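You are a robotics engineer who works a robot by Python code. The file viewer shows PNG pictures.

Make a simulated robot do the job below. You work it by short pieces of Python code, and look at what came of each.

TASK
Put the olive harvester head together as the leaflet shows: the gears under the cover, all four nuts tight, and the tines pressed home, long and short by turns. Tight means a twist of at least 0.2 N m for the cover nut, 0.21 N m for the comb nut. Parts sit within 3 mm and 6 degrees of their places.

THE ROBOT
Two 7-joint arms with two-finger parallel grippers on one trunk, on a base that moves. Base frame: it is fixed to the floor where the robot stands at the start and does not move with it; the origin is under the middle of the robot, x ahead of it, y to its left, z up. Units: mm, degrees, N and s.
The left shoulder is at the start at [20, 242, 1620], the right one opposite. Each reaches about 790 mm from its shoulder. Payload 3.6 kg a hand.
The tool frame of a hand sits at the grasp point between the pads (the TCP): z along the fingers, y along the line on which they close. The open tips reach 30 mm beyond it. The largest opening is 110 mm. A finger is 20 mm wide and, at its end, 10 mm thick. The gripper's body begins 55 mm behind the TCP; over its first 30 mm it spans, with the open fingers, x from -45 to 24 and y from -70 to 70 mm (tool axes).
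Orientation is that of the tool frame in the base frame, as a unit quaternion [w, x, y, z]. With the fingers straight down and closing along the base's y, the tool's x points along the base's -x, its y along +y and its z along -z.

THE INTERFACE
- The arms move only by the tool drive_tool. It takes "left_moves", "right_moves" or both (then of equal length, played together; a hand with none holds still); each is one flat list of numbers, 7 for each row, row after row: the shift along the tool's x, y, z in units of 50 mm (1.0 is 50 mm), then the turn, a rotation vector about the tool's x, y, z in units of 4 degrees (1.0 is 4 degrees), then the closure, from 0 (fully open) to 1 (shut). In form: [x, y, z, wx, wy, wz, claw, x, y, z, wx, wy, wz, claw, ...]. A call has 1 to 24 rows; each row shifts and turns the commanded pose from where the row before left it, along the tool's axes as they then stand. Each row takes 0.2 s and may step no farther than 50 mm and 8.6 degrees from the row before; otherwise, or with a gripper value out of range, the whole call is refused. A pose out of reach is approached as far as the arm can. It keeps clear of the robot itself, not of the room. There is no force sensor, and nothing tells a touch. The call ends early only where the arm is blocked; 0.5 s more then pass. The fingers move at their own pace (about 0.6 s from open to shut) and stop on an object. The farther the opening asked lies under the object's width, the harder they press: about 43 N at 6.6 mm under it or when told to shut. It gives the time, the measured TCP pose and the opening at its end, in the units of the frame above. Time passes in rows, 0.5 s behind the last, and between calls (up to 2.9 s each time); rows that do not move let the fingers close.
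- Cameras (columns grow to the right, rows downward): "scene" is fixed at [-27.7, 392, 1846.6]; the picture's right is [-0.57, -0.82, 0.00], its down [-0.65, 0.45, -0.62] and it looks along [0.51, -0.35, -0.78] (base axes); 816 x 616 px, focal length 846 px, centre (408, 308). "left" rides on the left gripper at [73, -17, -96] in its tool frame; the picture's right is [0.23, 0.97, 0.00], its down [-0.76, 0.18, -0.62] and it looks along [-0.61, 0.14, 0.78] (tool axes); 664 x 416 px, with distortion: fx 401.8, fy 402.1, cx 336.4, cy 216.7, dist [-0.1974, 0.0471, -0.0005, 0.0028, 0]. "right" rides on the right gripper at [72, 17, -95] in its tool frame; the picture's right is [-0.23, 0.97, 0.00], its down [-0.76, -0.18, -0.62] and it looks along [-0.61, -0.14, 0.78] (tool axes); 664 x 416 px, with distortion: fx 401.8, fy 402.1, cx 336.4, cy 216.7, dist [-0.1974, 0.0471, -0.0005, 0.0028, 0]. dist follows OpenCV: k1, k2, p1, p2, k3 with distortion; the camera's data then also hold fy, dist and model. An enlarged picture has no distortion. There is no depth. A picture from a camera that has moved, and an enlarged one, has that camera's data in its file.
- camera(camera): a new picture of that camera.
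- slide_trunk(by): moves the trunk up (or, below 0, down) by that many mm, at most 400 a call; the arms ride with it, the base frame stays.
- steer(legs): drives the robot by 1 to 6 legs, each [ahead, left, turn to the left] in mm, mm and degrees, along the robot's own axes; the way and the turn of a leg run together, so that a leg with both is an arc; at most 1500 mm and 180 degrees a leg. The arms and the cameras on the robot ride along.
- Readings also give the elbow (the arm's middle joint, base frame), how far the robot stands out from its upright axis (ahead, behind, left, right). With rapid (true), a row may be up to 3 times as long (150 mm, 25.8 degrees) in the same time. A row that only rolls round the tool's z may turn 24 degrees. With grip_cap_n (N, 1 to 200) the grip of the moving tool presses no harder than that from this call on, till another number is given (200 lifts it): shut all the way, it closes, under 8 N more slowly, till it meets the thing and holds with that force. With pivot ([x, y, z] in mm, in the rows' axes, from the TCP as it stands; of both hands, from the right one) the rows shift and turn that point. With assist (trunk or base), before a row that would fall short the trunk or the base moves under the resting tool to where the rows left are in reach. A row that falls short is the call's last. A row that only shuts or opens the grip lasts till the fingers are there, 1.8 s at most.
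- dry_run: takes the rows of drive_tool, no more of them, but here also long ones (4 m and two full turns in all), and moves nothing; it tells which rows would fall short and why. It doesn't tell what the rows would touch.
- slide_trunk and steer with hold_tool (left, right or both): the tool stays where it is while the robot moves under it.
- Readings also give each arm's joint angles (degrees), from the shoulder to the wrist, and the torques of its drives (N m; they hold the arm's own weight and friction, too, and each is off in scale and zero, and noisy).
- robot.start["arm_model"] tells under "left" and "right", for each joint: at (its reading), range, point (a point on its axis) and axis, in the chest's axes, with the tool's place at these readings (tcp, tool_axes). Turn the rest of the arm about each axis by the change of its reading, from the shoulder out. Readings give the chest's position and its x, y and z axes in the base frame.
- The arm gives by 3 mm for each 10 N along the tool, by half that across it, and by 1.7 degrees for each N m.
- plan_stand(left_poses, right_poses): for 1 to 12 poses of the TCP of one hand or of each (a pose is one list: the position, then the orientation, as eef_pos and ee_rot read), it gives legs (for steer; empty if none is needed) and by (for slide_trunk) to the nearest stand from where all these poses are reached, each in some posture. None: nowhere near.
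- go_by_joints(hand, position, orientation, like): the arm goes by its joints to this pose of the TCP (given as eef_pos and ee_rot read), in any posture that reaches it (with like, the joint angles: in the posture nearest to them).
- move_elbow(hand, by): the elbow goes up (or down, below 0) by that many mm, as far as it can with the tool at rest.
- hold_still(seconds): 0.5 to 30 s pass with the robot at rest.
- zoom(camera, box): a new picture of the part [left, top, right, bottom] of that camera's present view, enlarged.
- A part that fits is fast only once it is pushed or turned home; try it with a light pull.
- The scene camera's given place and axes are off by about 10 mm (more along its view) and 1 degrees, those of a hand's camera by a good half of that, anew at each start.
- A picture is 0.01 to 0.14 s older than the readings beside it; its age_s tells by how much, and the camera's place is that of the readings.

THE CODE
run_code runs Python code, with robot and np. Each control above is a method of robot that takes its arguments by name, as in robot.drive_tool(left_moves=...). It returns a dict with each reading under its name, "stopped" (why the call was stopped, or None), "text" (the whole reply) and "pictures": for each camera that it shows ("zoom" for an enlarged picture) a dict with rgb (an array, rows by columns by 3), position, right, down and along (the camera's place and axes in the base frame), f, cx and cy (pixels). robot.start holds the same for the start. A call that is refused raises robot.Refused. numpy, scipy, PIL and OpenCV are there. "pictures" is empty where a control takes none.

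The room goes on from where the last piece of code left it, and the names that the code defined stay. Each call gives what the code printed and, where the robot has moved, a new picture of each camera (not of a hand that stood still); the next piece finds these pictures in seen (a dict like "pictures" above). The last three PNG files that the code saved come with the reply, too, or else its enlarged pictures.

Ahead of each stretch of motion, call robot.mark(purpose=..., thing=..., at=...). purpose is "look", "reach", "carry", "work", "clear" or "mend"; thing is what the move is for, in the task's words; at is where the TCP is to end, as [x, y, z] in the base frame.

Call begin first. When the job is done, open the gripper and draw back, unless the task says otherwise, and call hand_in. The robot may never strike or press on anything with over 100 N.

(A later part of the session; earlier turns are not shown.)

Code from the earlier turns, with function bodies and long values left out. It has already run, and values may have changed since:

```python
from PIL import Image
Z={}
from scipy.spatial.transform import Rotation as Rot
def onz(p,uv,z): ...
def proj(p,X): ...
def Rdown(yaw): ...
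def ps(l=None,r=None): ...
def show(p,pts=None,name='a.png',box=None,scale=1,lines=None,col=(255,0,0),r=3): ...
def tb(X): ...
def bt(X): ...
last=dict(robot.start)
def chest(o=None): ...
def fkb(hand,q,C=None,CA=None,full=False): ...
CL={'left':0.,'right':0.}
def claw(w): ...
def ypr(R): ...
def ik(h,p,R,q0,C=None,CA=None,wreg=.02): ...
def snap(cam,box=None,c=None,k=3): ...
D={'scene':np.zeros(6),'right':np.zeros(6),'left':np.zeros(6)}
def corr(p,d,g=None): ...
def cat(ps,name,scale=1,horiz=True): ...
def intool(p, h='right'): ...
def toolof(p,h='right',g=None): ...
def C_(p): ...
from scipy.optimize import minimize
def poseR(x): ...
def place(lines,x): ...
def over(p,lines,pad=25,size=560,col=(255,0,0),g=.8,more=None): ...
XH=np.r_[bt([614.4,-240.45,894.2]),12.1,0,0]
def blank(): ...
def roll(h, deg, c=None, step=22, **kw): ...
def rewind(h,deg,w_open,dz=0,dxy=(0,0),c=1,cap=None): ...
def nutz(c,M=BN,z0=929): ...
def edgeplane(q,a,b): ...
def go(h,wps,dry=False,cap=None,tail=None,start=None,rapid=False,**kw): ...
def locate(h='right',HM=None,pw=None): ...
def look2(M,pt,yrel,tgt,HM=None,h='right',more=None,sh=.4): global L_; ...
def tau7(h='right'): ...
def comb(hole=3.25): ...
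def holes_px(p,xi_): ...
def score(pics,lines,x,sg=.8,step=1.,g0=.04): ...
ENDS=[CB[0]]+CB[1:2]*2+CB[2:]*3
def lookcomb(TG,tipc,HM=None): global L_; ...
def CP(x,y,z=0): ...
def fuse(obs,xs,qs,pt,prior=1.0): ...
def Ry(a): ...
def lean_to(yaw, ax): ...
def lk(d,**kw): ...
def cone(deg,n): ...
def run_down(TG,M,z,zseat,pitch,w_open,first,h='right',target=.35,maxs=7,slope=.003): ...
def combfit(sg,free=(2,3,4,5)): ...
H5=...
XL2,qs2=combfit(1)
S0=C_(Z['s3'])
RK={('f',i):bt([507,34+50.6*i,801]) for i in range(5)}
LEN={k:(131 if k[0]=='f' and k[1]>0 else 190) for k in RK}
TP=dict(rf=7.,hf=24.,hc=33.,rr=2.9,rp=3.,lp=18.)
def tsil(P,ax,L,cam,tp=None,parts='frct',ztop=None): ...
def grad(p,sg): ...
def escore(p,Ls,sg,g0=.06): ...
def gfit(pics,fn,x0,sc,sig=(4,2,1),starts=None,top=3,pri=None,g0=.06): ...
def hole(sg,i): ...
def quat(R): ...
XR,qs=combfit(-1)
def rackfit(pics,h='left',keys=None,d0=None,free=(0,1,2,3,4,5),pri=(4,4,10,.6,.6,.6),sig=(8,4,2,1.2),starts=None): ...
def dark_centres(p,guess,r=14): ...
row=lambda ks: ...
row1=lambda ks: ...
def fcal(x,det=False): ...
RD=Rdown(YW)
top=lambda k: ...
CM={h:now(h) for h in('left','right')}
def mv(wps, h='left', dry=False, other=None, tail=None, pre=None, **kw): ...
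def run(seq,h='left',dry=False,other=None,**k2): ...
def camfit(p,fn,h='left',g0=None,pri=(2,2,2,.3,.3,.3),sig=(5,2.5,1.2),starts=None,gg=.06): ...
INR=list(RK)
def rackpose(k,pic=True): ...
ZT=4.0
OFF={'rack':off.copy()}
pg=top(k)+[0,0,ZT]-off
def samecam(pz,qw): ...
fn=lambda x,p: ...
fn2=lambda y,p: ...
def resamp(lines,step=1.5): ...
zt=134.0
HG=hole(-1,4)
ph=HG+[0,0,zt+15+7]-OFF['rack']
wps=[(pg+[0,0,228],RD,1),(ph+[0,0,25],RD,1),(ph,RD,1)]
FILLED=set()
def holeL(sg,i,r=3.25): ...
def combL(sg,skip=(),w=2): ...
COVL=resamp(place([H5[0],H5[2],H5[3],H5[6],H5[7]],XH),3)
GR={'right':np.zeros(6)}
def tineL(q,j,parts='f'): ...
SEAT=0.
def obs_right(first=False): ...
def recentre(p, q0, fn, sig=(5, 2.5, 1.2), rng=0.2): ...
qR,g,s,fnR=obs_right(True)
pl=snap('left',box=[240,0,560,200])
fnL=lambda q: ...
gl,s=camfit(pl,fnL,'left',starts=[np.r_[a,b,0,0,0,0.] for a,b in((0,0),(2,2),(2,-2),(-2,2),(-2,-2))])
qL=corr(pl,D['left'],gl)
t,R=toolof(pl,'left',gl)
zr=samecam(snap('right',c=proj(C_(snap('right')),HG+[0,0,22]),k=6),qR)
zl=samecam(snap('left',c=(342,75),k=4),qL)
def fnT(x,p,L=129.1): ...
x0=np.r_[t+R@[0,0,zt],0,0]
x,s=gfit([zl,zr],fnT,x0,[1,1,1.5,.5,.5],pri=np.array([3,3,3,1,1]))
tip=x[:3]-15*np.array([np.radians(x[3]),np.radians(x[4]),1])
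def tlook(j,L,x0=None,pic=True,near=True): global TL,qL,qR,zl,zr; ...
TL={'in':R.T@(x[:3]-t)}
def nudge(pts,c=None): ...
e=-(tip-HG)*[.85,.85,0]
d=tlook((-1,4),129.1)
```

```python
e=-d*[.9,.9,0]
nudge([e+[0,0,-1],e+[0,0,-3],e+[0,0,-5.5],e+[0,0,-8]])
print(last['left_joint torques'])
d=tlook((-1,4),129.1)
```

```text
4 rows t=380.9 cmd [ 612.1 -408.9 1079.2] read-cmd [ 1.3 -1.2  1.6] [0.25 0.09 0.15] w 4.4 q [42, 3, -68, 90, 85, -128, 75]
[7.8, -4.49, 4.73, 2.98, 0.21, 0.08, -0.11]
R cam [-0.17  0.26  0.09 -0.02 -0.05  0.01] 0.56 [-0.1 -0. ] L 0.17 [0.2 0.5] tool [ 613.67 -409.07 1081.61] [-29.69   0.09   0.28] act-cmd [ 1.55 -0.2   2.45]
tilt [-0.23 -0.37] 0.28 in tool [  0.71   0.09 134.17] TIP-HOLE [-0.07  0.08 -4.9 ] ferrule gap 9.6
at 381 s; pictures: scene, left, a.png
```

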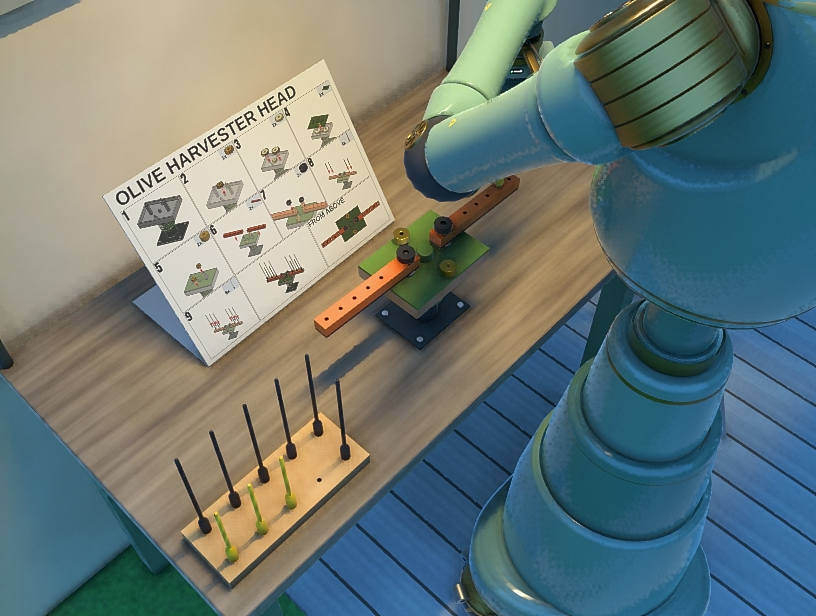

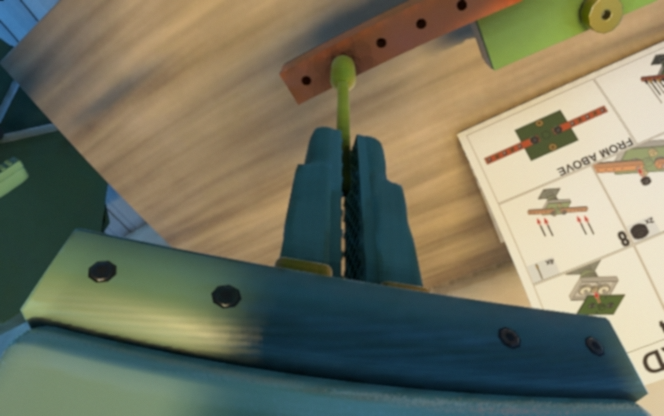

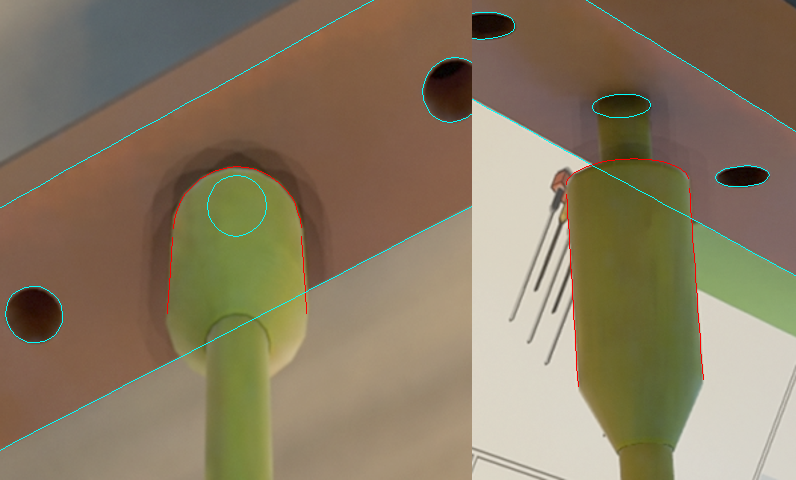

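```python
robot.mark(purpose='work',thing='short tine',at=[*map(float,HG+[0,0,134])])
nudge([[0,0,-3.5],[0,0,-7],[0,0,-10],[0,0,-12.5],[0,0,-14]])
print(last['left_joint torques'])
d=tlook((-1,4),129.1)
```

```text
5 rows t=382.1 cmd [ 612.1 -408.9 1065.2] read-cmd [ 1.9 -1.3  4.9] [ 0.29 -0.01  0.1 ] w 4.4 q [41, 3, -68, 89, 83, -126, 73]
[5.9, -3.26, 2.03, 1.74, 0.07, 0.06, -0.07]
R cam [-0.27  0.41  0.34 -0.04 -0.04  0.02] 0.54 [ 0.1 -0. ] L 0.17 [0.4 0.4] tool [ 614.06 -408.98 1071.32] [-29.65   0.01   0.2 ] act-cmd [ 1.93 -0.11  6.15]
tilt [-0.35 -0.28] 0.27 in tool [  0.94   0.18 133.51] TIP-HOLE [  0.03   0.16 -14.53] ferrule gap -0.03
at 382 s; pictures: scene, left, a.png
```

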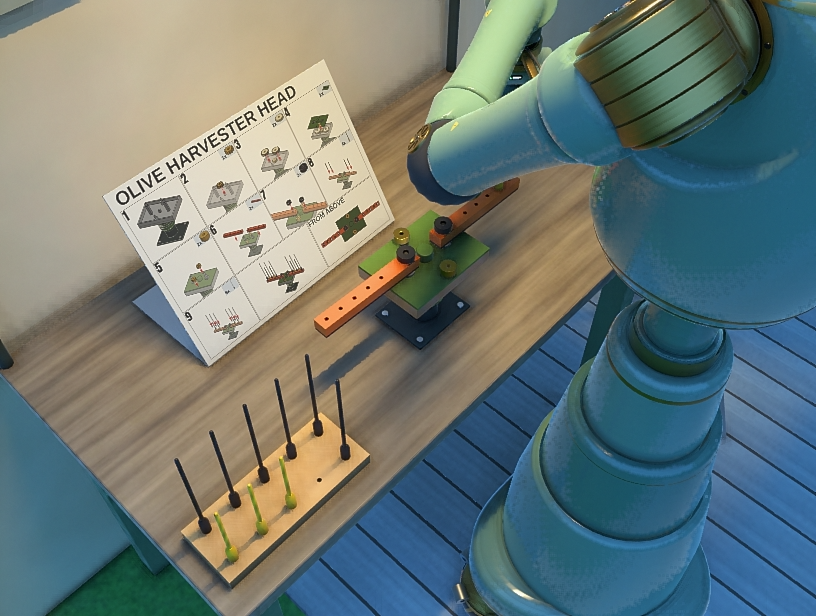

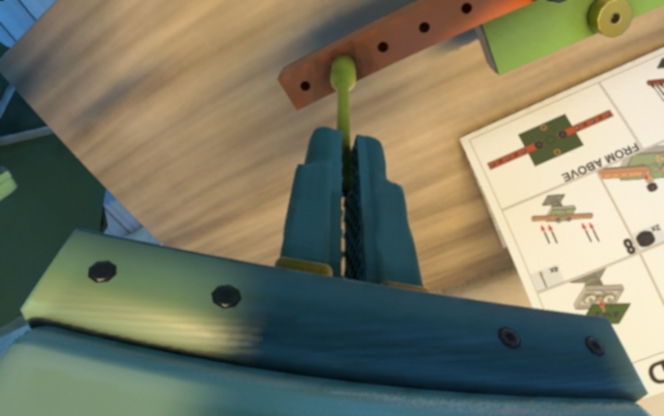

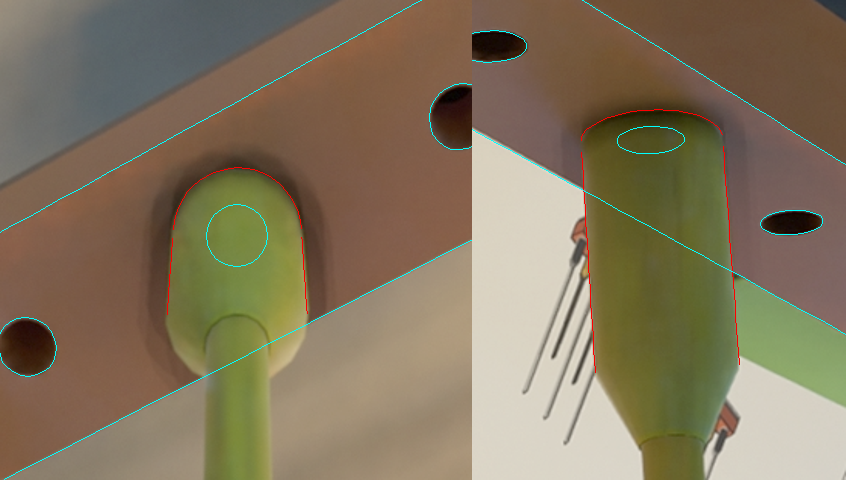

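```python
nudge([[0,0,3.5],[0,0,6],[0,0,7.5]])
print(last['left_joint torques'])
d=tlook((-1,4),129.1)
```

```text
3 rows t=382.8 cmd [ 612.1 -408.9 1072.7] read-cmd [ 1.6 -0.5 -1.6] [ 0.27  0.17 -0.31] w 4.4 q [41, 4, -68, 90, 83, -126, 73]
[9.41, -4.5, 5.78, 4.23, 0.26, -0.3, -0.07]
R cam [ 0.19 -1.06 -0.58  0.08  0.05 -0.05] 0.55 [0.2 0.2] L 0.17 [0.1 0.4] tool [ 613.85 -407.9  1071.66] [-29.7    0.11  -0.16] act-cmd [ 1.73  0.97 -1.01]
tilt [-0.67  0.24] 0.26 in tool [  0.79   0.07 133.8 ] TIP-HOLE [  0.2    0.08 -14.49] ferrule gap 0.01
at 383 s; pictures: scene, a.png
```

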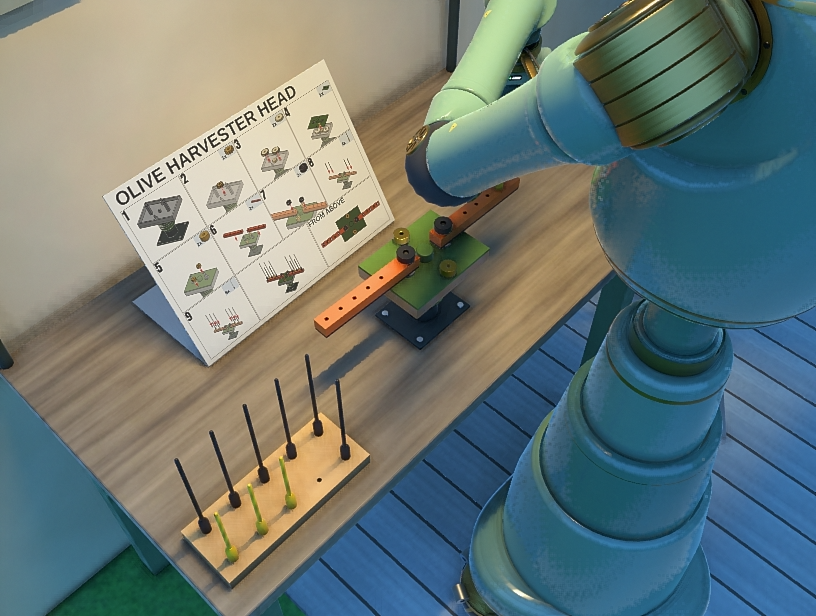

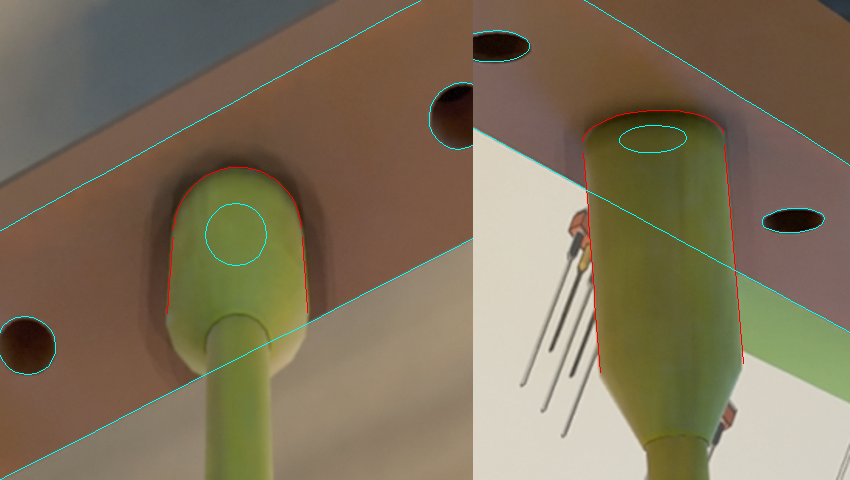

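```python
nudge([[0,0,1.0],[0,0,1.6]])
print(last['left_joint torques'])
d=tlook((-1,4),129.1)
```

```text
2 rows t=383.4 cmd [ 612.1 -408.9 1074.3] read-cmd [ 2.  -2.2 -1.7] [0.25 0.1  0.07] w 4.4 q [41, 3, -68, 89, 83, -126, 73]
[10.75, -5.95, 6.48, 4.33, 0.36, -0.19, -0.1]
R cam [ 0.37 -0.24 -0.06  0.01  0.04 -0.01] 0.54 [0.4 0.5] L 0.17 [-0.2  0.6] tool [ 613.89 -408.84 1072.05] [-29.66   0.06   0.23] act-cmd [ 1.77  0.03 -2.22]
tilt [-0.6  -0.14] 0.26 in tool [  0.67   0.12 134.17] TIP-HOLE [  0.21   0.12 -14.47] ferrule gap 0.03
at 383 s; pictures: scene, a.png
```

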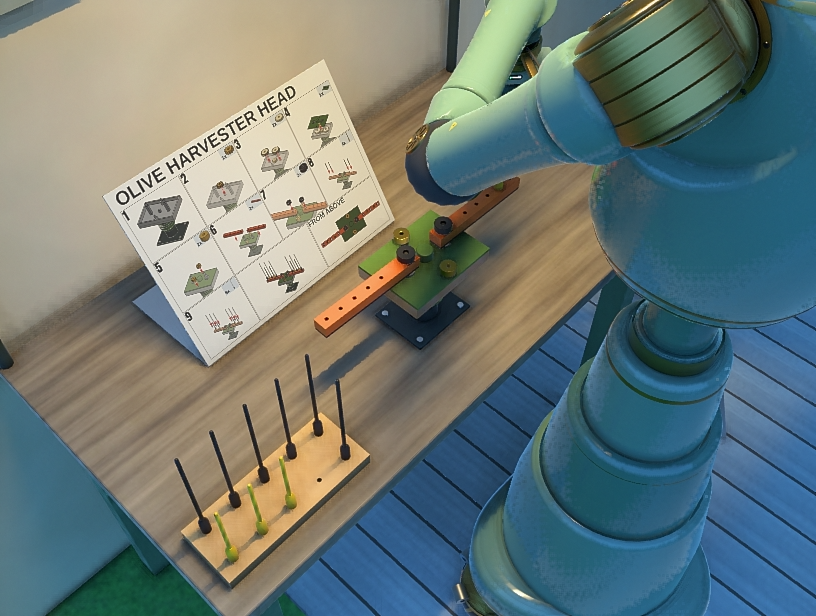

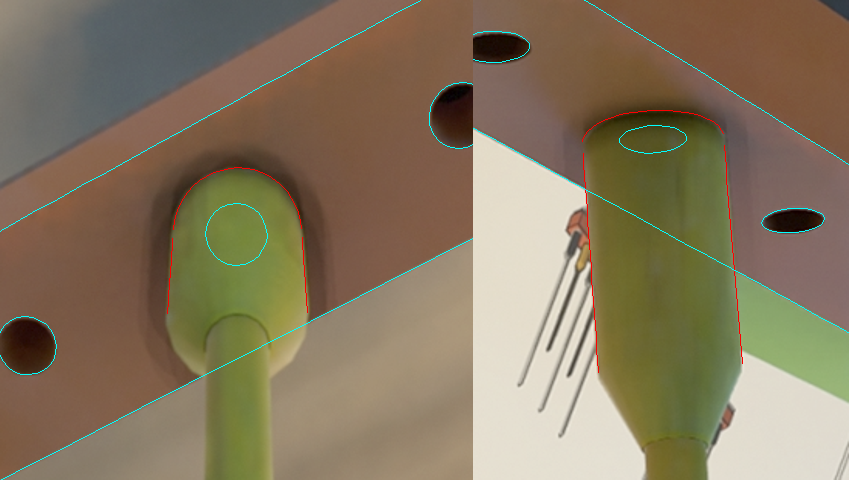

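```python
OFF['rack']=bt([1.7,-.8,.5]); OFF[(-1,4)]=bt([2.0,-.5,1.1])
def release(j,L,lift=46,unload=3.):
    p0,R0=CM['left']; c=claw(24)
    robot.mark(purpose='clear',thing=('long' if L>150 else 'short')+' tine',at=[*map(float,p0+[0,0,lift-unload])])
    b=p0-[0,0,unload]
    run([(b,R0,c),(b+[0,0,6],R0,c),(b+[0,0,22],R0,c),(b+[0,0,38],R0,c),(b+[0,0,lift],R0,c)]); FILLED.add(j); TL.pop('in',None)
def fetch(k,via=None,dry=False):
    L=LEN[k]; pg=top(k)+[0,0,ZT]-OFF['rack']; p0,R0=CM['left']
    wps=[(np.array(v,float),RD,claw(24)) for v in (via or [])]+[(pg+[0,0,125 if L<150 else 95],RD,claw(24)),(pg,RD,claw(24))]
    if not mv(wps,dry=True,v=48,acc=18,vend=10) or dry: return
    robot.mark(purpose='reach',thing=('long' if L>150 else 'short')+' tine',at=[*map(float,top(k)+[0,0,ZT])])
    mv(wps,v=48,acc=18,vend=10,tail=[((0,0,0),None),((0,0,0),1)])
    return held(k)
def held(k,pic=True):
    L=LEN[k]; pz=snap('left',c=(342,75 if L<150 else 65),k=3.5); q=corr(intool(pz,'left'),D['left']); z0=L+ZT+.7
    fn=lambda x,p:tsil(np.r_[x[:2],z0],[np.radians(x[2]),np.radians(x[3]),-1],L,p['position'],parts='frc',ztop=L-35)
    x,s=gfit([q],fn,[0,0,0,0],[1,1,.3,.3],pri=np.array([4,4,.4,.4]),starts=[np.array([a,b,0,0.]) for a in range(-4,5) for b in range(-4,5)])
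    TL['in']=np.r_[x[:2],z0]; print('in hand',x.round(2),round(s,2))
    if pic: over(q,fn(x,q),size=500,pad=60,g=.7).save('a.png')
    return x
release((-1,4),129.1)
x=fetch(('f',2))
```

```text
5 rows t=385.0 cmd [ 612.1 -408.9 1117.3] read-cmd [ 1.7 -1.8  0.4] [0.28 0.09 0.1 ] w 24.4 q [46, 4, -68, 94, 95, -135, 83]
18 rows: every row is in reach
20 rows t=389.6 cmd [505.2 134.2 933.6] read-cmd [ 0.1 -1.1  1.9] [ 0.22 -0.02  0.04] w 4.1 q [-6, 68, -36, 85, 80, -56, -16]
in hand [ 0.1   0.1   0.44 -0.17] 0.42
at 390 s; pictures: scene, left, a.png
```

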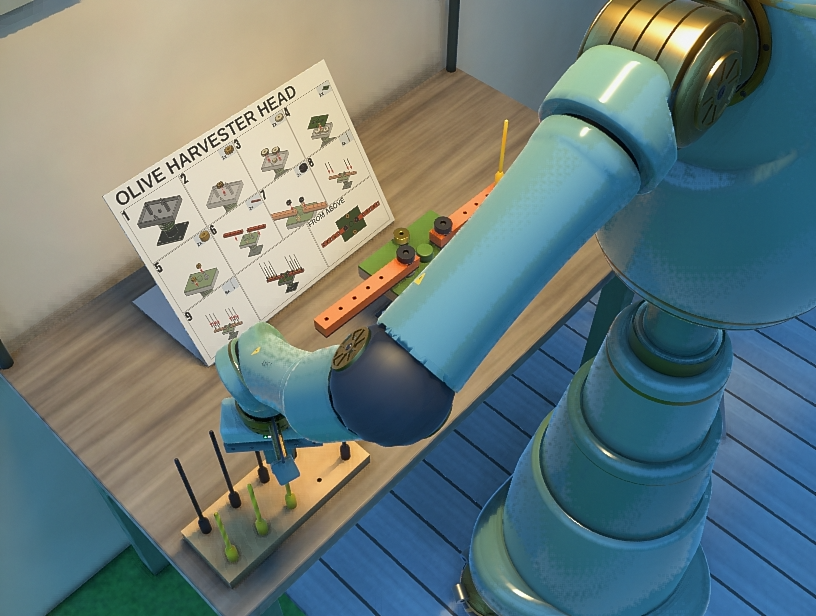

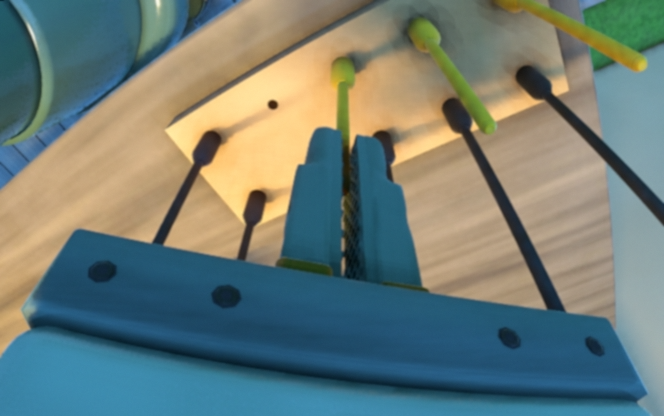

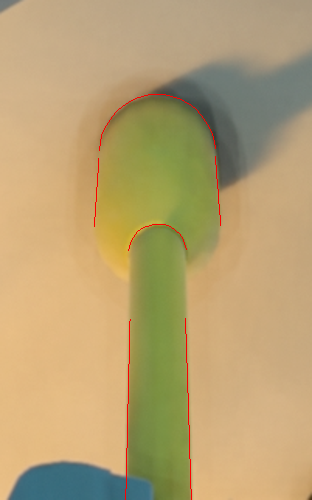

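```python
def offat(j):
    js=[a for a in OFF if a!='rack']; v=[tb(hole(*a))[1] for a in js]+[100]; o=[OFF[a] for a in js]+[OFF['rack']]; i=np.argsort(v)
    return np.array([np.interp(tb(hole(*j))[1],np.array(v)[i],np.array(o)[i,c]) for c in range(3)])
def carry(k,j,via,lift,hov=5.,rise=22,dry=False):
    L=LEN[k]; p0,R0=CM['left']; HG=hole(*j); ph=HG+[0,0,TP['lp']+hov]-RD@TL['in']-offat(j)
    wps=[(p0+[0,0,lift],RD,1)]+[(np.array(v,float),RD,1) for v in via]+[(ph+[0,0,rise],RD,1),(ph,RD,1)]
    if not mv(wps,dry=True,v=46,vend=10) or dry: return
    robot.mark(purpose='carry',thing=('long' if L>150 else 'short')+' tine',at=[*map(float,HG+[0,0,L+ZT])])
    mv(wps,v=46,vend=10); INR.remove(k); d=tlook(j,L); OFF[j]=TL['t']-CM['left'][0]; return d
k=('f',2); j=(-1,2)
d=carry(k,j,[],228)
```

```text
20 rows: every row is in reach
20 rows t=394.9 cmd [ 612.  -355.6 1090.3] read-cmd [ 1.4 -0.7  1.7] [0.22 0.03 0.03] w 0.2 q [43, 14, -68, 100, 91, -128, 76]
R cam [-0.09  0.28  0.42 -0.03  0.01  0.02] 0.58 [0.1 0.4] L 0.22 [1.1 0.6] tool [ 613.88 -354.81 1092.84] [-29.73  -0.12   0.11] act-cmd [1.91 0.75 2.53]
tilt [-0.73  0.04] 0.08 in tool [  3.2   -1.91 125.12] TIP-HOLE [-3.77  2.07 15.18] ferrule gap 29.68
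at 395 s; pictures: scene, left, a.png
```

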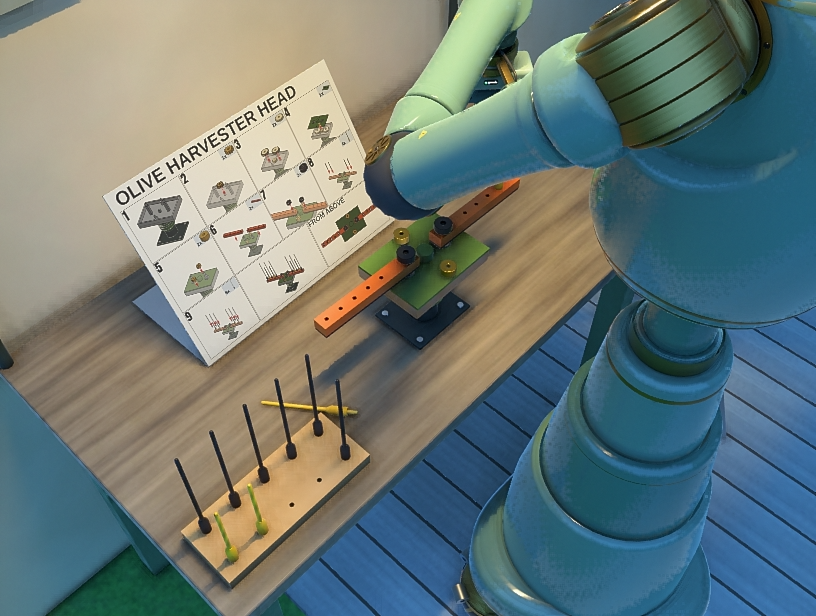

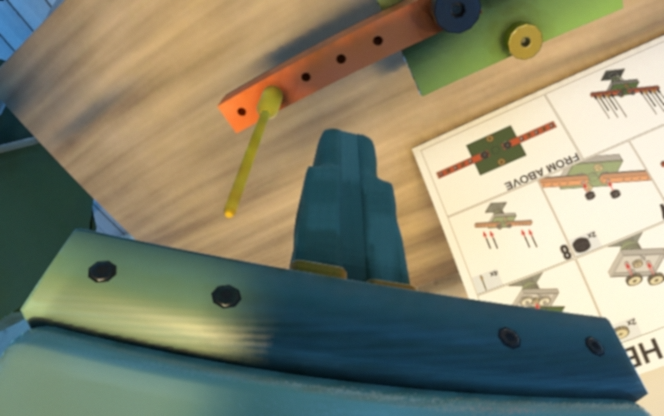

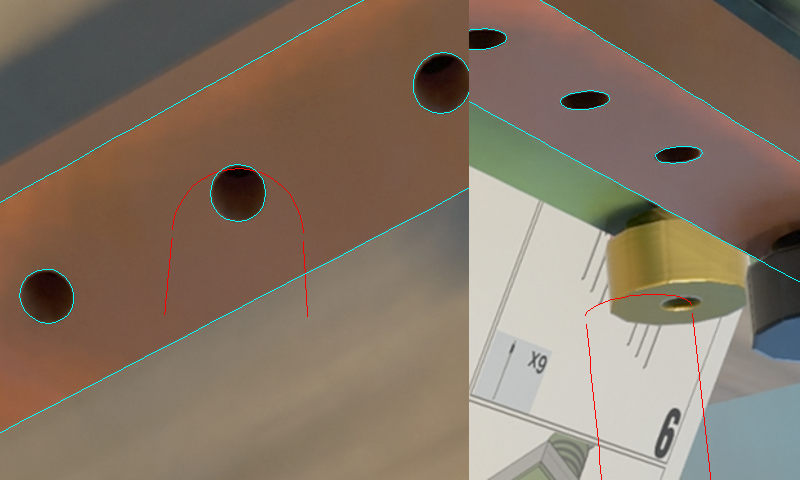

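```python
OFF[j]=bt([1.9,.3,2.0])
Z['d1']=snap('scene',c=(310,408),k=6); Z['d2']=snap('scene',box=[160,340,390,600])
q=C_(Z['d2']); over(q,sum([tsil(RK[a],[0,0,1],LEN[a],q['position'],parts='frt') for a in INR],[]),size=900,pad=60).save('a.png')
Image.fromarray(Z['d1']['rgb']).save('b.png')
Image.fromarray(snap('right',box=[380,120,500,200])['rgb']).save('c.png')
print(tb(onz(S0,[261,402],781.3)),tb(onz(S0,[357,412],786)))
```

```text
[671.17  50.55 781.3 ] [553.68 -33.21 786.  ]
at 395 s; pictures: a.png, b.png, c.png
```

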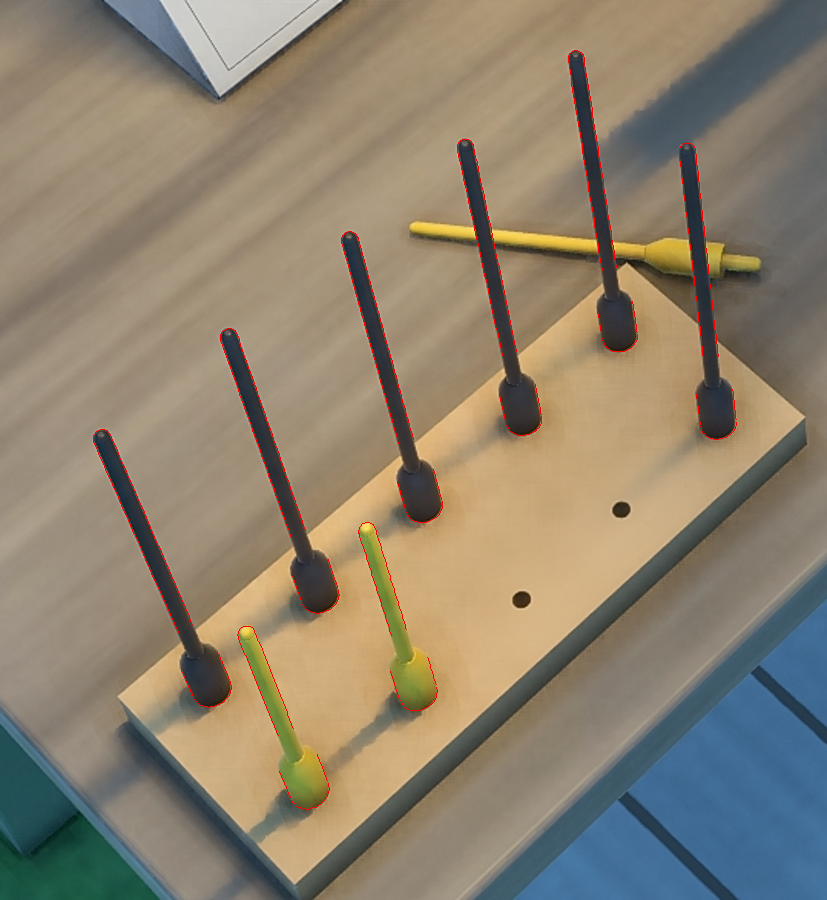

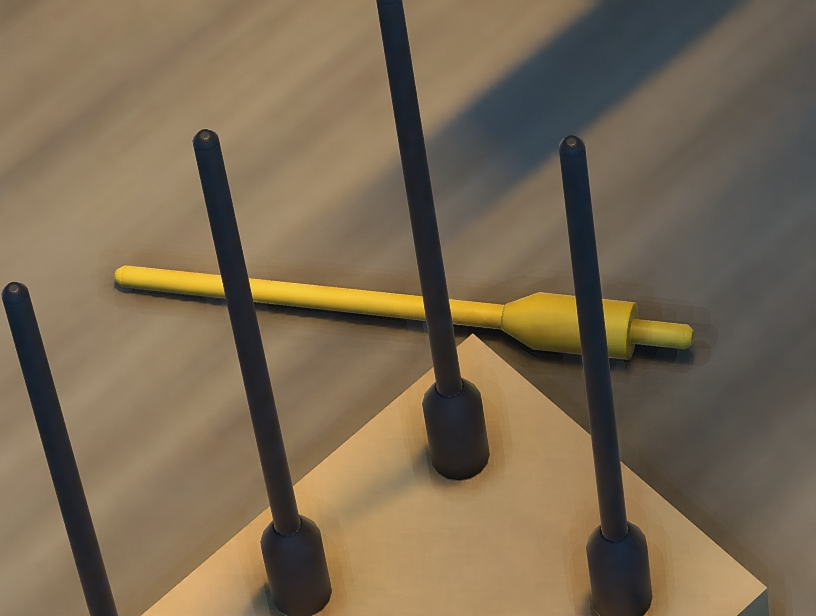

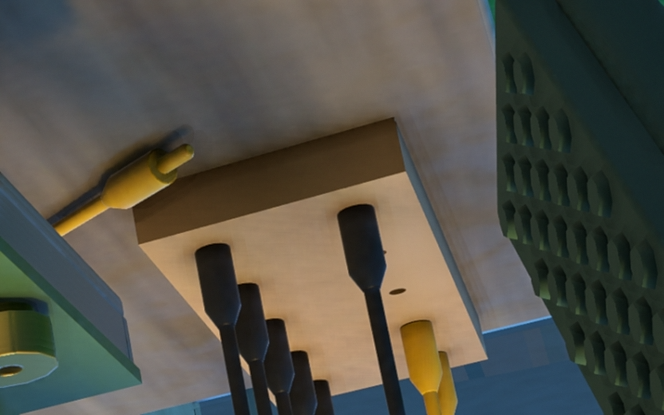

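```python
qs=C_(Z['d1']); pr=samecam(snap('right',box=[385,130,465,180]),qR)
pr,yy,s=recentre(pr,qR,lambda q:sum([tsil(RK[a],[0,0,1],LEN[a],q['position'],parts='f') for a in [('f',0),('b',0),('f',3)]],[]),rng=.3); print(yy,s)
def axof(x): return np.array([np.cos(np.radians(x[3]))*np.cos(np.radians(x[4])),np.sin(np.radians(x[3]))*np.cos(np.radians(x[4])),np.sin(np.radians(x[4]))])
def lyL(x,p):
    ax=axof(x); Ls=tsil(x[:3],ax,129.1,p['position'],dict(TP,hf=22),parts='frtp'); return Ls
x0=np.r_[bt([565.5,-24.8,786.2]),47.4,-2.2]
xs,s=gfit([qs],lambda y,p:lyL(np.r_[y[:2],786.2,y[2],-2.2],p),[*x0[:2],47.4],[1,1,.5],starts=[np.r_[x0[:2]+[a,b],47.4+c] for a in range(-3,4) for b in range(-3,4) for c in(-1,0,1)]); print(tb(np.r_[xs[:2],0]),xs[2],s)
XF,s=gfit([qs,pr],lyL,np.r_[xs[:2],786.2,xs[2],-2.2],[1,1,1,.5,.5],pri=np.array([5,5,4,2,.5]),starts=[np.r_[onz(qs,proj(qs,np.r_[xs[:2],786.2]),z),xs[2],-2.2] for z in np.arange(782,790,1.)]); ax=axof(XF)
print(tb(XF[:3]),XF[3:],s,'tip',tb(XF[:3]+ax*129.1),'grip',tb(XF[:3]+ax*84))
cat([over(qs,lyL(XF,qs),size=800),over(pr,lyL(XF,pr),size=500,g=.6)],'a.png')
PGf=XF[:3]+ax*84; YF=XF[3]-180; RF=Rdown(YF)
mv([(CM['left'][0]+[0,0,30],RD,claw(24)),(PGf+[0,0,330],RF,claw(24)),(PGf+[0,0,26],RF,claw(24))],dry=True)
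print(ps(l=[[*map(float,PGf+[0,0,26]),*quat(RF)]]))
```

```text
[1.03 2.11] 0.49936983550679703
[564.21 -23.55   0.  ] 47.00097898852539 0.499673436285444
[563.66 -23.4  786.91] [47.03 -2.13] 0.40114533462108065 tip [669.31  50.65 782.12] grip [632.4   24.78 783.79]
24 rows: every row is in reach
([], -200.0)
at 395 s; pictures: scene, a.png
```

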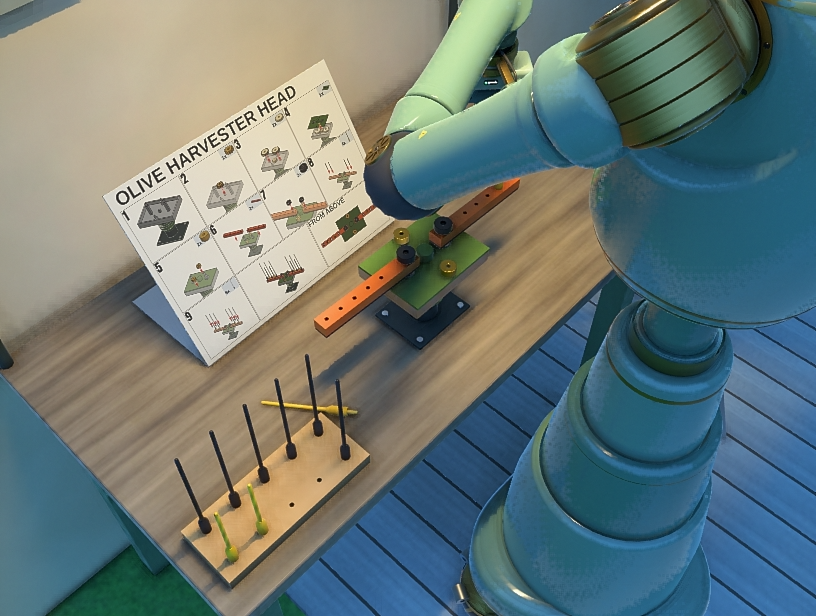

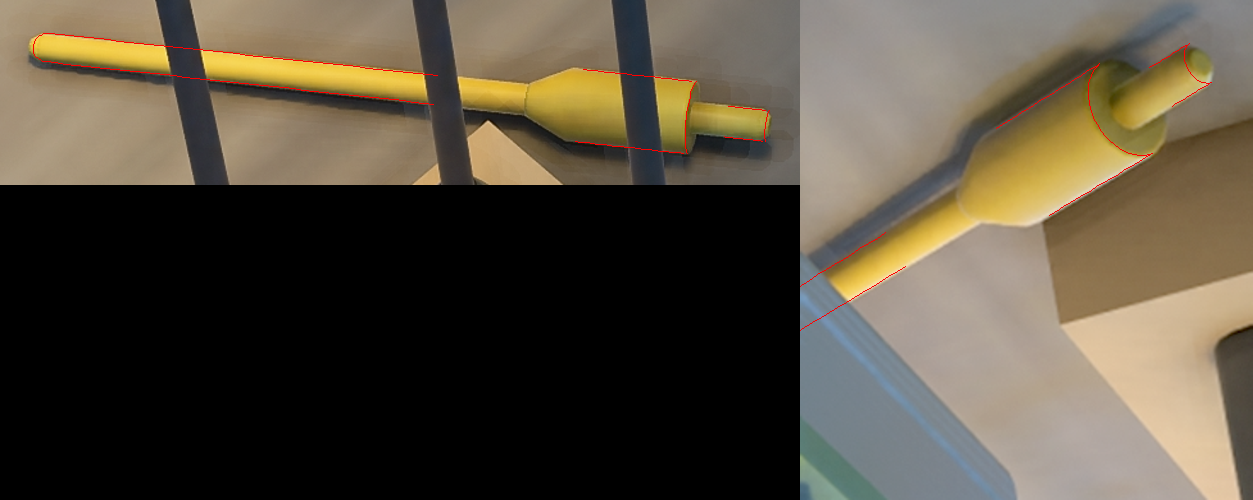

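```python
def segd(P,a,b): t=np.clip((P-a)@(b-a)/((b-a)@(b-a)),0,1); return np.linalg.norm(P-a-t*(b-a))
def Rlean(th): return RF@Rot.from_euler('y',-th,degrees=True).as_matrix()
C,CA=chest(); print(tb(C))
for s_,th,dz in [(45,2,0),(45,2,-40),(40,7,-40),(40,7,-70),(35,7,-70),(35,7,-120)]:
    G_=XF[:3]+ax*(129.1-s_); R_=Rlean(th); p=G_-R_@[0,0,26]
    q,e=ik('left',p,R_,np.array([20,30,-40,50,80,-70,110.]),C+[0,0,dz],CA); X,_,pts,axs=fkb('left',q,C+[0,0,dz],CA,True)
    print(s_,th,dz,'z',tb(R_[:,2]),q.round(),round(e,1),'el',tb(pts[3]).round(),'wr',tb(pts[5]).round(),'ax6',tb(axs[5]))
    for a in [('b',0),('f',0),('b',1)]: print('    ',a,'forearm',round(segd(top(a),pts[4],pts[5]),1),'in tool',(R_.T@(top(a)-p)).round(),end='')
    print('\n     comb corners in tool',[(R_.T@(XL2[:3]+poseR(XL2)@[166.8,sg*12,0]-p)).round().tolist() for sg in(1,-1)])
def Rhor(az,pitch=0):  # fingers along table azimuth az, camera on top
    z=bt([np.cos(np.radians(az)),np.sin(np.radians(az)),0]); x=np.array([0,0,1.]); R_=np.c_[x,np.cross(z,x),z]; return R_@Rot.from_euler('y',-pitch,degrees=True).as_matrix()
for az in(35,20,0):
    R_=Rhor(az,5); p=hole(1,4)+[0,0,90]-R_@[0,0,26]
    q,e=ik('left',p,R_,np.array([0,60,-40,110,80,0,100.]),C,CA); X,_,pts,axs=fkb('left',q,C,CA,True); print(az,tb(R_[:,2]),q.round(),round(e,1),'el',tb(pts[3]).round(),'wr',tb(pts[5]).round(),'sight',[round(min(segd(P,S0['position'],hole(1,4)) for P in np.linspace(pts[a],pts[b],12))) for a,b in((1,3),(3,5))])
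Image.fromarray(snap('scene',box=[350,0,620,230])['rgb']).save('a.png')
```

```text
[ 268.33 -379.17 1460.4 ]
45 2 0 z [-0.03 -0.02 -1.  ] [  35.   20. -108.    2.  164.  -42.  172.] 44.7 el [ 449.  -56. 1202.] wr [601.  61. 986.] ax6 [ 0.43 -0.61  0.67]
     ('b', 0) forearm 35.5 in tool [ -60.  -48. -178.]     ('f', 0) forearm 77.1 in tool [-105.  -79. -177.]     ('b', 1) forearm 42.6 in tool [ -31.  -89. -179.]
     comb corners in tool [[-61.0, 33.0, -127.0], [-42.0, 47.0, -127.0]]
45 2 -40 z [-0.03 -0.02 -1.  ] [  37.   22. -105.    2.  164.  -51.  172.] 58.9 el [ 460.  -45. 1174.] wr [619.  82. 968.] ax6 [ 0.42 -0.59  0.69]
     ('b', 0) forearm 42.8 in tool [ -60.  -48. -178.]     ('f', 0) forearm 79.1 in tool [-105.  -79. -177.]     ('b', 1) forearm 38.3 in tool [ -31.  -89. -179.]
     comb corners in tool [[-61.0, 33.0, -127.0], [-42.0, 47.0, -127.0]]
40 7 -40 z [-0.1  -0.07 -0.99] [  38.   23. -104.    2.  164.  -54.  172.] 59.7 el [ 463.  -42. 1176.] wr [623.  88. 973.] ax6 [ 0.42 -0.58  0.7 ]
     ('b', 0) forearm 50.4 in tool [ -82.  -48. -172.]     ('f', 0) forearm 85.1 in tool [-127.  -79. -167.]     ('b', 1) forearm 40.9 in tool [ -54.  -89. -176.]
     comb corners in tool [[-79.0, 33.0, -120.0], [-60.0, 47.0, -123.0]]
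40 7 -70 z [-0.1  -0.07 -0.99] [  40.   24. -102.    2.  164.  -61.  172.] 71.3 el [ 470.  -34. 1156.] wr [635. 103. 961.] ax6 [ 0.4  -0.57  0.72]
     ('b', 0) forearm 53.7 in tool [ -82.  -48. -172.]     ('f', 0) forearm 84.7 in tool [-127.  -79. -167.]     ('b', 1) forearm 39.3 in tool [ -54.  -89. -176.]
     comb corners in tool [[-79.0, 33.0, -120.0], [-60.0, 47.0, -123.0]]
35 7 -70 z [-0.1  -0.07 -0.99] [  40.   25. -103.    2.  164.  -60.  172.] 70.0 el [ 471.  -34. 1156.] wr [636. 104. 962.] ax6 [ 0.4  -0.57  0.72]
     ('b', 0) forearm 55.6 in tool [ -87.  -48. -172.]     ('f', 0) forearm 86.8 in tool [-132.  -79. -166.]     ('b', 1) forearm 41.2 in tool [ -59.  -89. -175.]
     comb corners in tool [[-84.0, 33.0, -120.0], [-65.0, 47.0, -122.0]]
35 7 -120 z [-0.1  -0.07 -0.99] [  44.   27. -100.    2.  164.  -71.  172.] 92.4 el [ 484.  -21. 1123.] wr [656. 128. 944.] ax6 [ 0.37 -0.55  0.75]
     ('b', 0) forearm 57.7 in tool [ -87.  -48. -172.]     ('f', 0) forearm 82.8 in tool [-132.  -79. -166.]     ('b', 1) forearm 37.7 in tool [ -59.  -89. -175.]
     comb corners in tool [[-84.0, 33.0, -120.0], [-65.0, 47.0, -122.0]]
35 [ 0.82  0.57 -0.09] [-12.  25. -41.  97.  73.  91.  82.] 0.0 el [ 244.  -24. 1170.] wr [ 441. -196. 1047.] sight [217, 205]
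20 [ 0.94  0.34 -0.09] [-10.  39. -52. 100.  78.  86.  92.] 0.0 el [ 260.   42. 1203.] wr [ 415. -147. 1047.] sight [170, 171]
0 [ 1.    0.   -0.09] [ -3.  53. -63. 100.  75.  74. 111.] 0.0 el [ 286.   97. 1251.] wr [ 402.  -73. 1047.] sight [115, 118]
at 395 s; pictures: a.png
```

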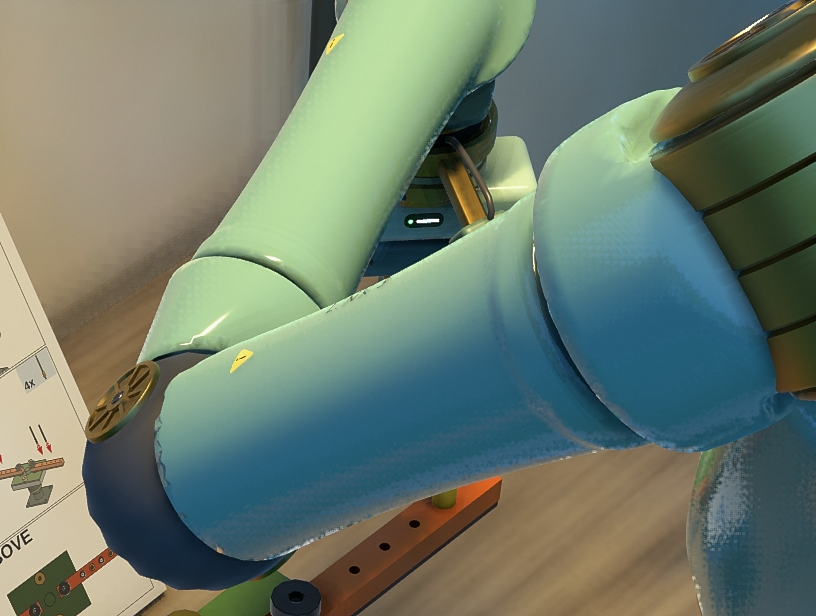

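```python
for s_,th,dz in [(45,2,0),(45,2,-40),(40,7,0),(40,7,-40),(40,7,-70),(35,7,-50),(35,10,-60),(35,7,-120)]:
    G_=XF[:3]+ax*(129.1-s_); R_=Rlean(th); p=G_-R_@[0,0,26]
    q,e=ik('left',p,R_,np.array([20,30,-40,50,80,-70,-100.]),C+[0,0,dz],CA); X,_,pts,axs=fkb('left',q,C+[0,0,dz],CA,True)
    print(s_,th,dz,q.round(),round(e,1),'el',tb(pts[3]).round(),'wr',tb(pts[5]).round(),'ax6',tb(axs[5]),[(a,round(segd(top(a),pts[4],pts[5]))) for a in [('b',0),('f',0),('b',1)]],'comb',round(segd(XL2[:3]+poseR(XL2)@[166.8,0,0],pts[4],pts[5])))
print([k for k in Z if Z[k].get('cam','scene')=='scene' and Z[k]['f']<900])
q=np.array(last['left_joint angles']); X,_,pts,axs=fkb('left',q,full=True); print(tb(pts).round() if False else [tb(p).round().tolist() for p in pts],tb(axs[5]))
Sn=snap('scene'); show(C_(Sn),pts=None,lines=[pts],name='a.png',box=(330,0,700,260),scale=2.5)
```

```text
45 2 0 [  32.   23.  -51.   20.   77.  -54. -143.] 0.0 el [ 457.  -34. 1216.] wr [ 639.   29. 1000.] ax6 [-0.02 -0.86  0.52] [(('b', 0), 63), (('f', 0), 103), (('b', 1), 86)] comb 91
45 2 -40 [  27.   37.  -56.   48.   77.  -62. -122.] 0.0 el [ 421.   31. 1190.] wr [ 639.   29. 1000.] ax6 [-0.32 -0.79  0.53] [(('b', 0), 55), (('f', 0), 89), (('b', 1), 74)] comb 91
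40 7 0 [  36.   21.  -54.   11.   86.  -55. -150.] 11.6 el [ 474.  -47. 1223.] wr [ 646.   37. 1006.] ax6 [ 0.1  -0.84  0.54] [(('b', 0), 73), (('f', 0), 115), (('b', 1), 91)] comb 101
40 7 -40 [  30.   31.  -48.   36.   80.  -69. -132.] 0.0 el [ 441.    6. 1185.] wr [658.  43. 998.] ax6 [-0.14 -0.81  0.57] [(('b', 0), 65), (('f', 0), 98), (('b', 1), 78)] comb 105
40 7 -70 [  27.   38.  -48.   51.   82.  -75. -122.] 0.0 el [ 422.   37. 1165.] wr [658.  43. 998.] ax6 [-0.28 -0.76  0.59] [(('b', 0), 60), (('f', 0), 89), (('b', 1), 68)] comb 105
35 7 -50 [  30.   33.  -47.   39.   80.  -71. -130.] 0.0 el [ 439.   13. 1178.] wr [662.  46. 998.] ax6 [-0.17 -0.8   0.58] [(('b', 0), 65), (('f', 0), 97), (('b', 1), 76)] comb 109
35 10 -60 [  31.   32.  -43.   37.   81.  -77. -131.] 0.0 el [ 444.   10. 1170.] wr [671.  52. 996.] ax6 [-0.13 -0.78  0.61] [(('b', 0), 67), (('f', 0), 97), (('b', 1), 76)] comb 115
35 7 -120 [  23.   42.  -38.   65.   81.  -87. -113.] 0.0 el [ 401.   58. 1121.] wr [662.  46. 998.] ax6 [-0.4  -0.7   0.59] [(('b', 0), 50), (('f', 0), 71), (('b', 1), 52)] comb 109
['r_house', 'l_tine', 'b', 's1', 'r1', 'l1', 'r2', 's2', 'r3', 's3', 'r0', 'l0', 'r4']
[[288.0, -206.0, 1458.0], [288.0, -138.0, 1459.0], [350.0, -116.0, 1392.0], [506.0, -91.0, 1239.0], [555.0, -174.0, 1238.0], [614.0, -356.0, 1281.0], [613.0, -356.0, 1225.0]] [-0.76  0.41  0.5 ]
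at 395 s; pictures: a.png
```

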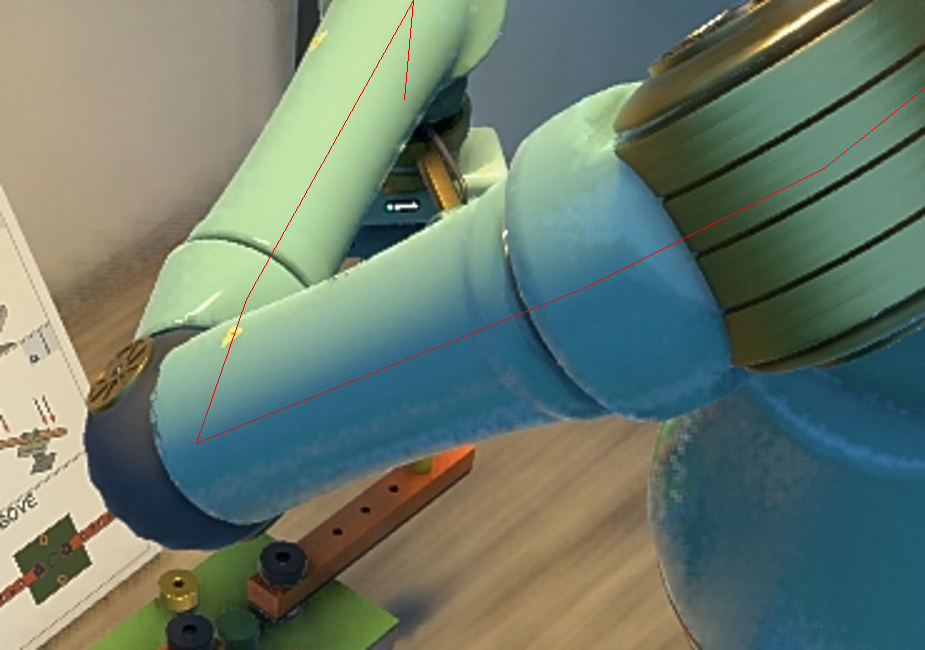

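```python
SG=42; GF=XF[:3]+ax*(129.1-SG); RF2=Rlean(2); BZ=779.3
pF=GF-RF2@[0,0,26]; pF[2]=BZ+30.5; print(tb(pF),tb(GF))
pc=pF-OFF['rack']
wps=[(CM['left'][0]+[0,0,40],RD,claw(20)),(pc+[0,0,290],RF2,claw(22)),(pc+[0,0,45],RF2,claw(22))]
mv(wps+[(pc-[0,0,2],RF2,claw(22))],dry=True)
robot.mark(purpose='mend',thing='short tine',at=[*map(float,pF)])
mv(wps,v=44,vend=9)
Z['m1']=snap('left',box=[60,0,580,326]); Z['m1s']=snap('scene',box=[180,230,400,440]); Z['m1r']=snap('right',box=[340,130,500,290])
cat([Z['m1'],Z['m1r']],'a.png'); Image.fromarray(Z['m1s']['rgb']).save('b.png')
```

```text
[635.68  27.08 809.8 ] [634.94  26.56 783.68]
24 rows: every row is in reach
24 rows t=400.1 cmd [634.   27.9 854.3] read-cmd [-0.  -1.4  1.9] [0.04 0.02 0.13] w 21.2 q [19, 30, -27, 50, 62, -74, -126]
at 400 s; pictures: scene, left, a.png, b.png
```

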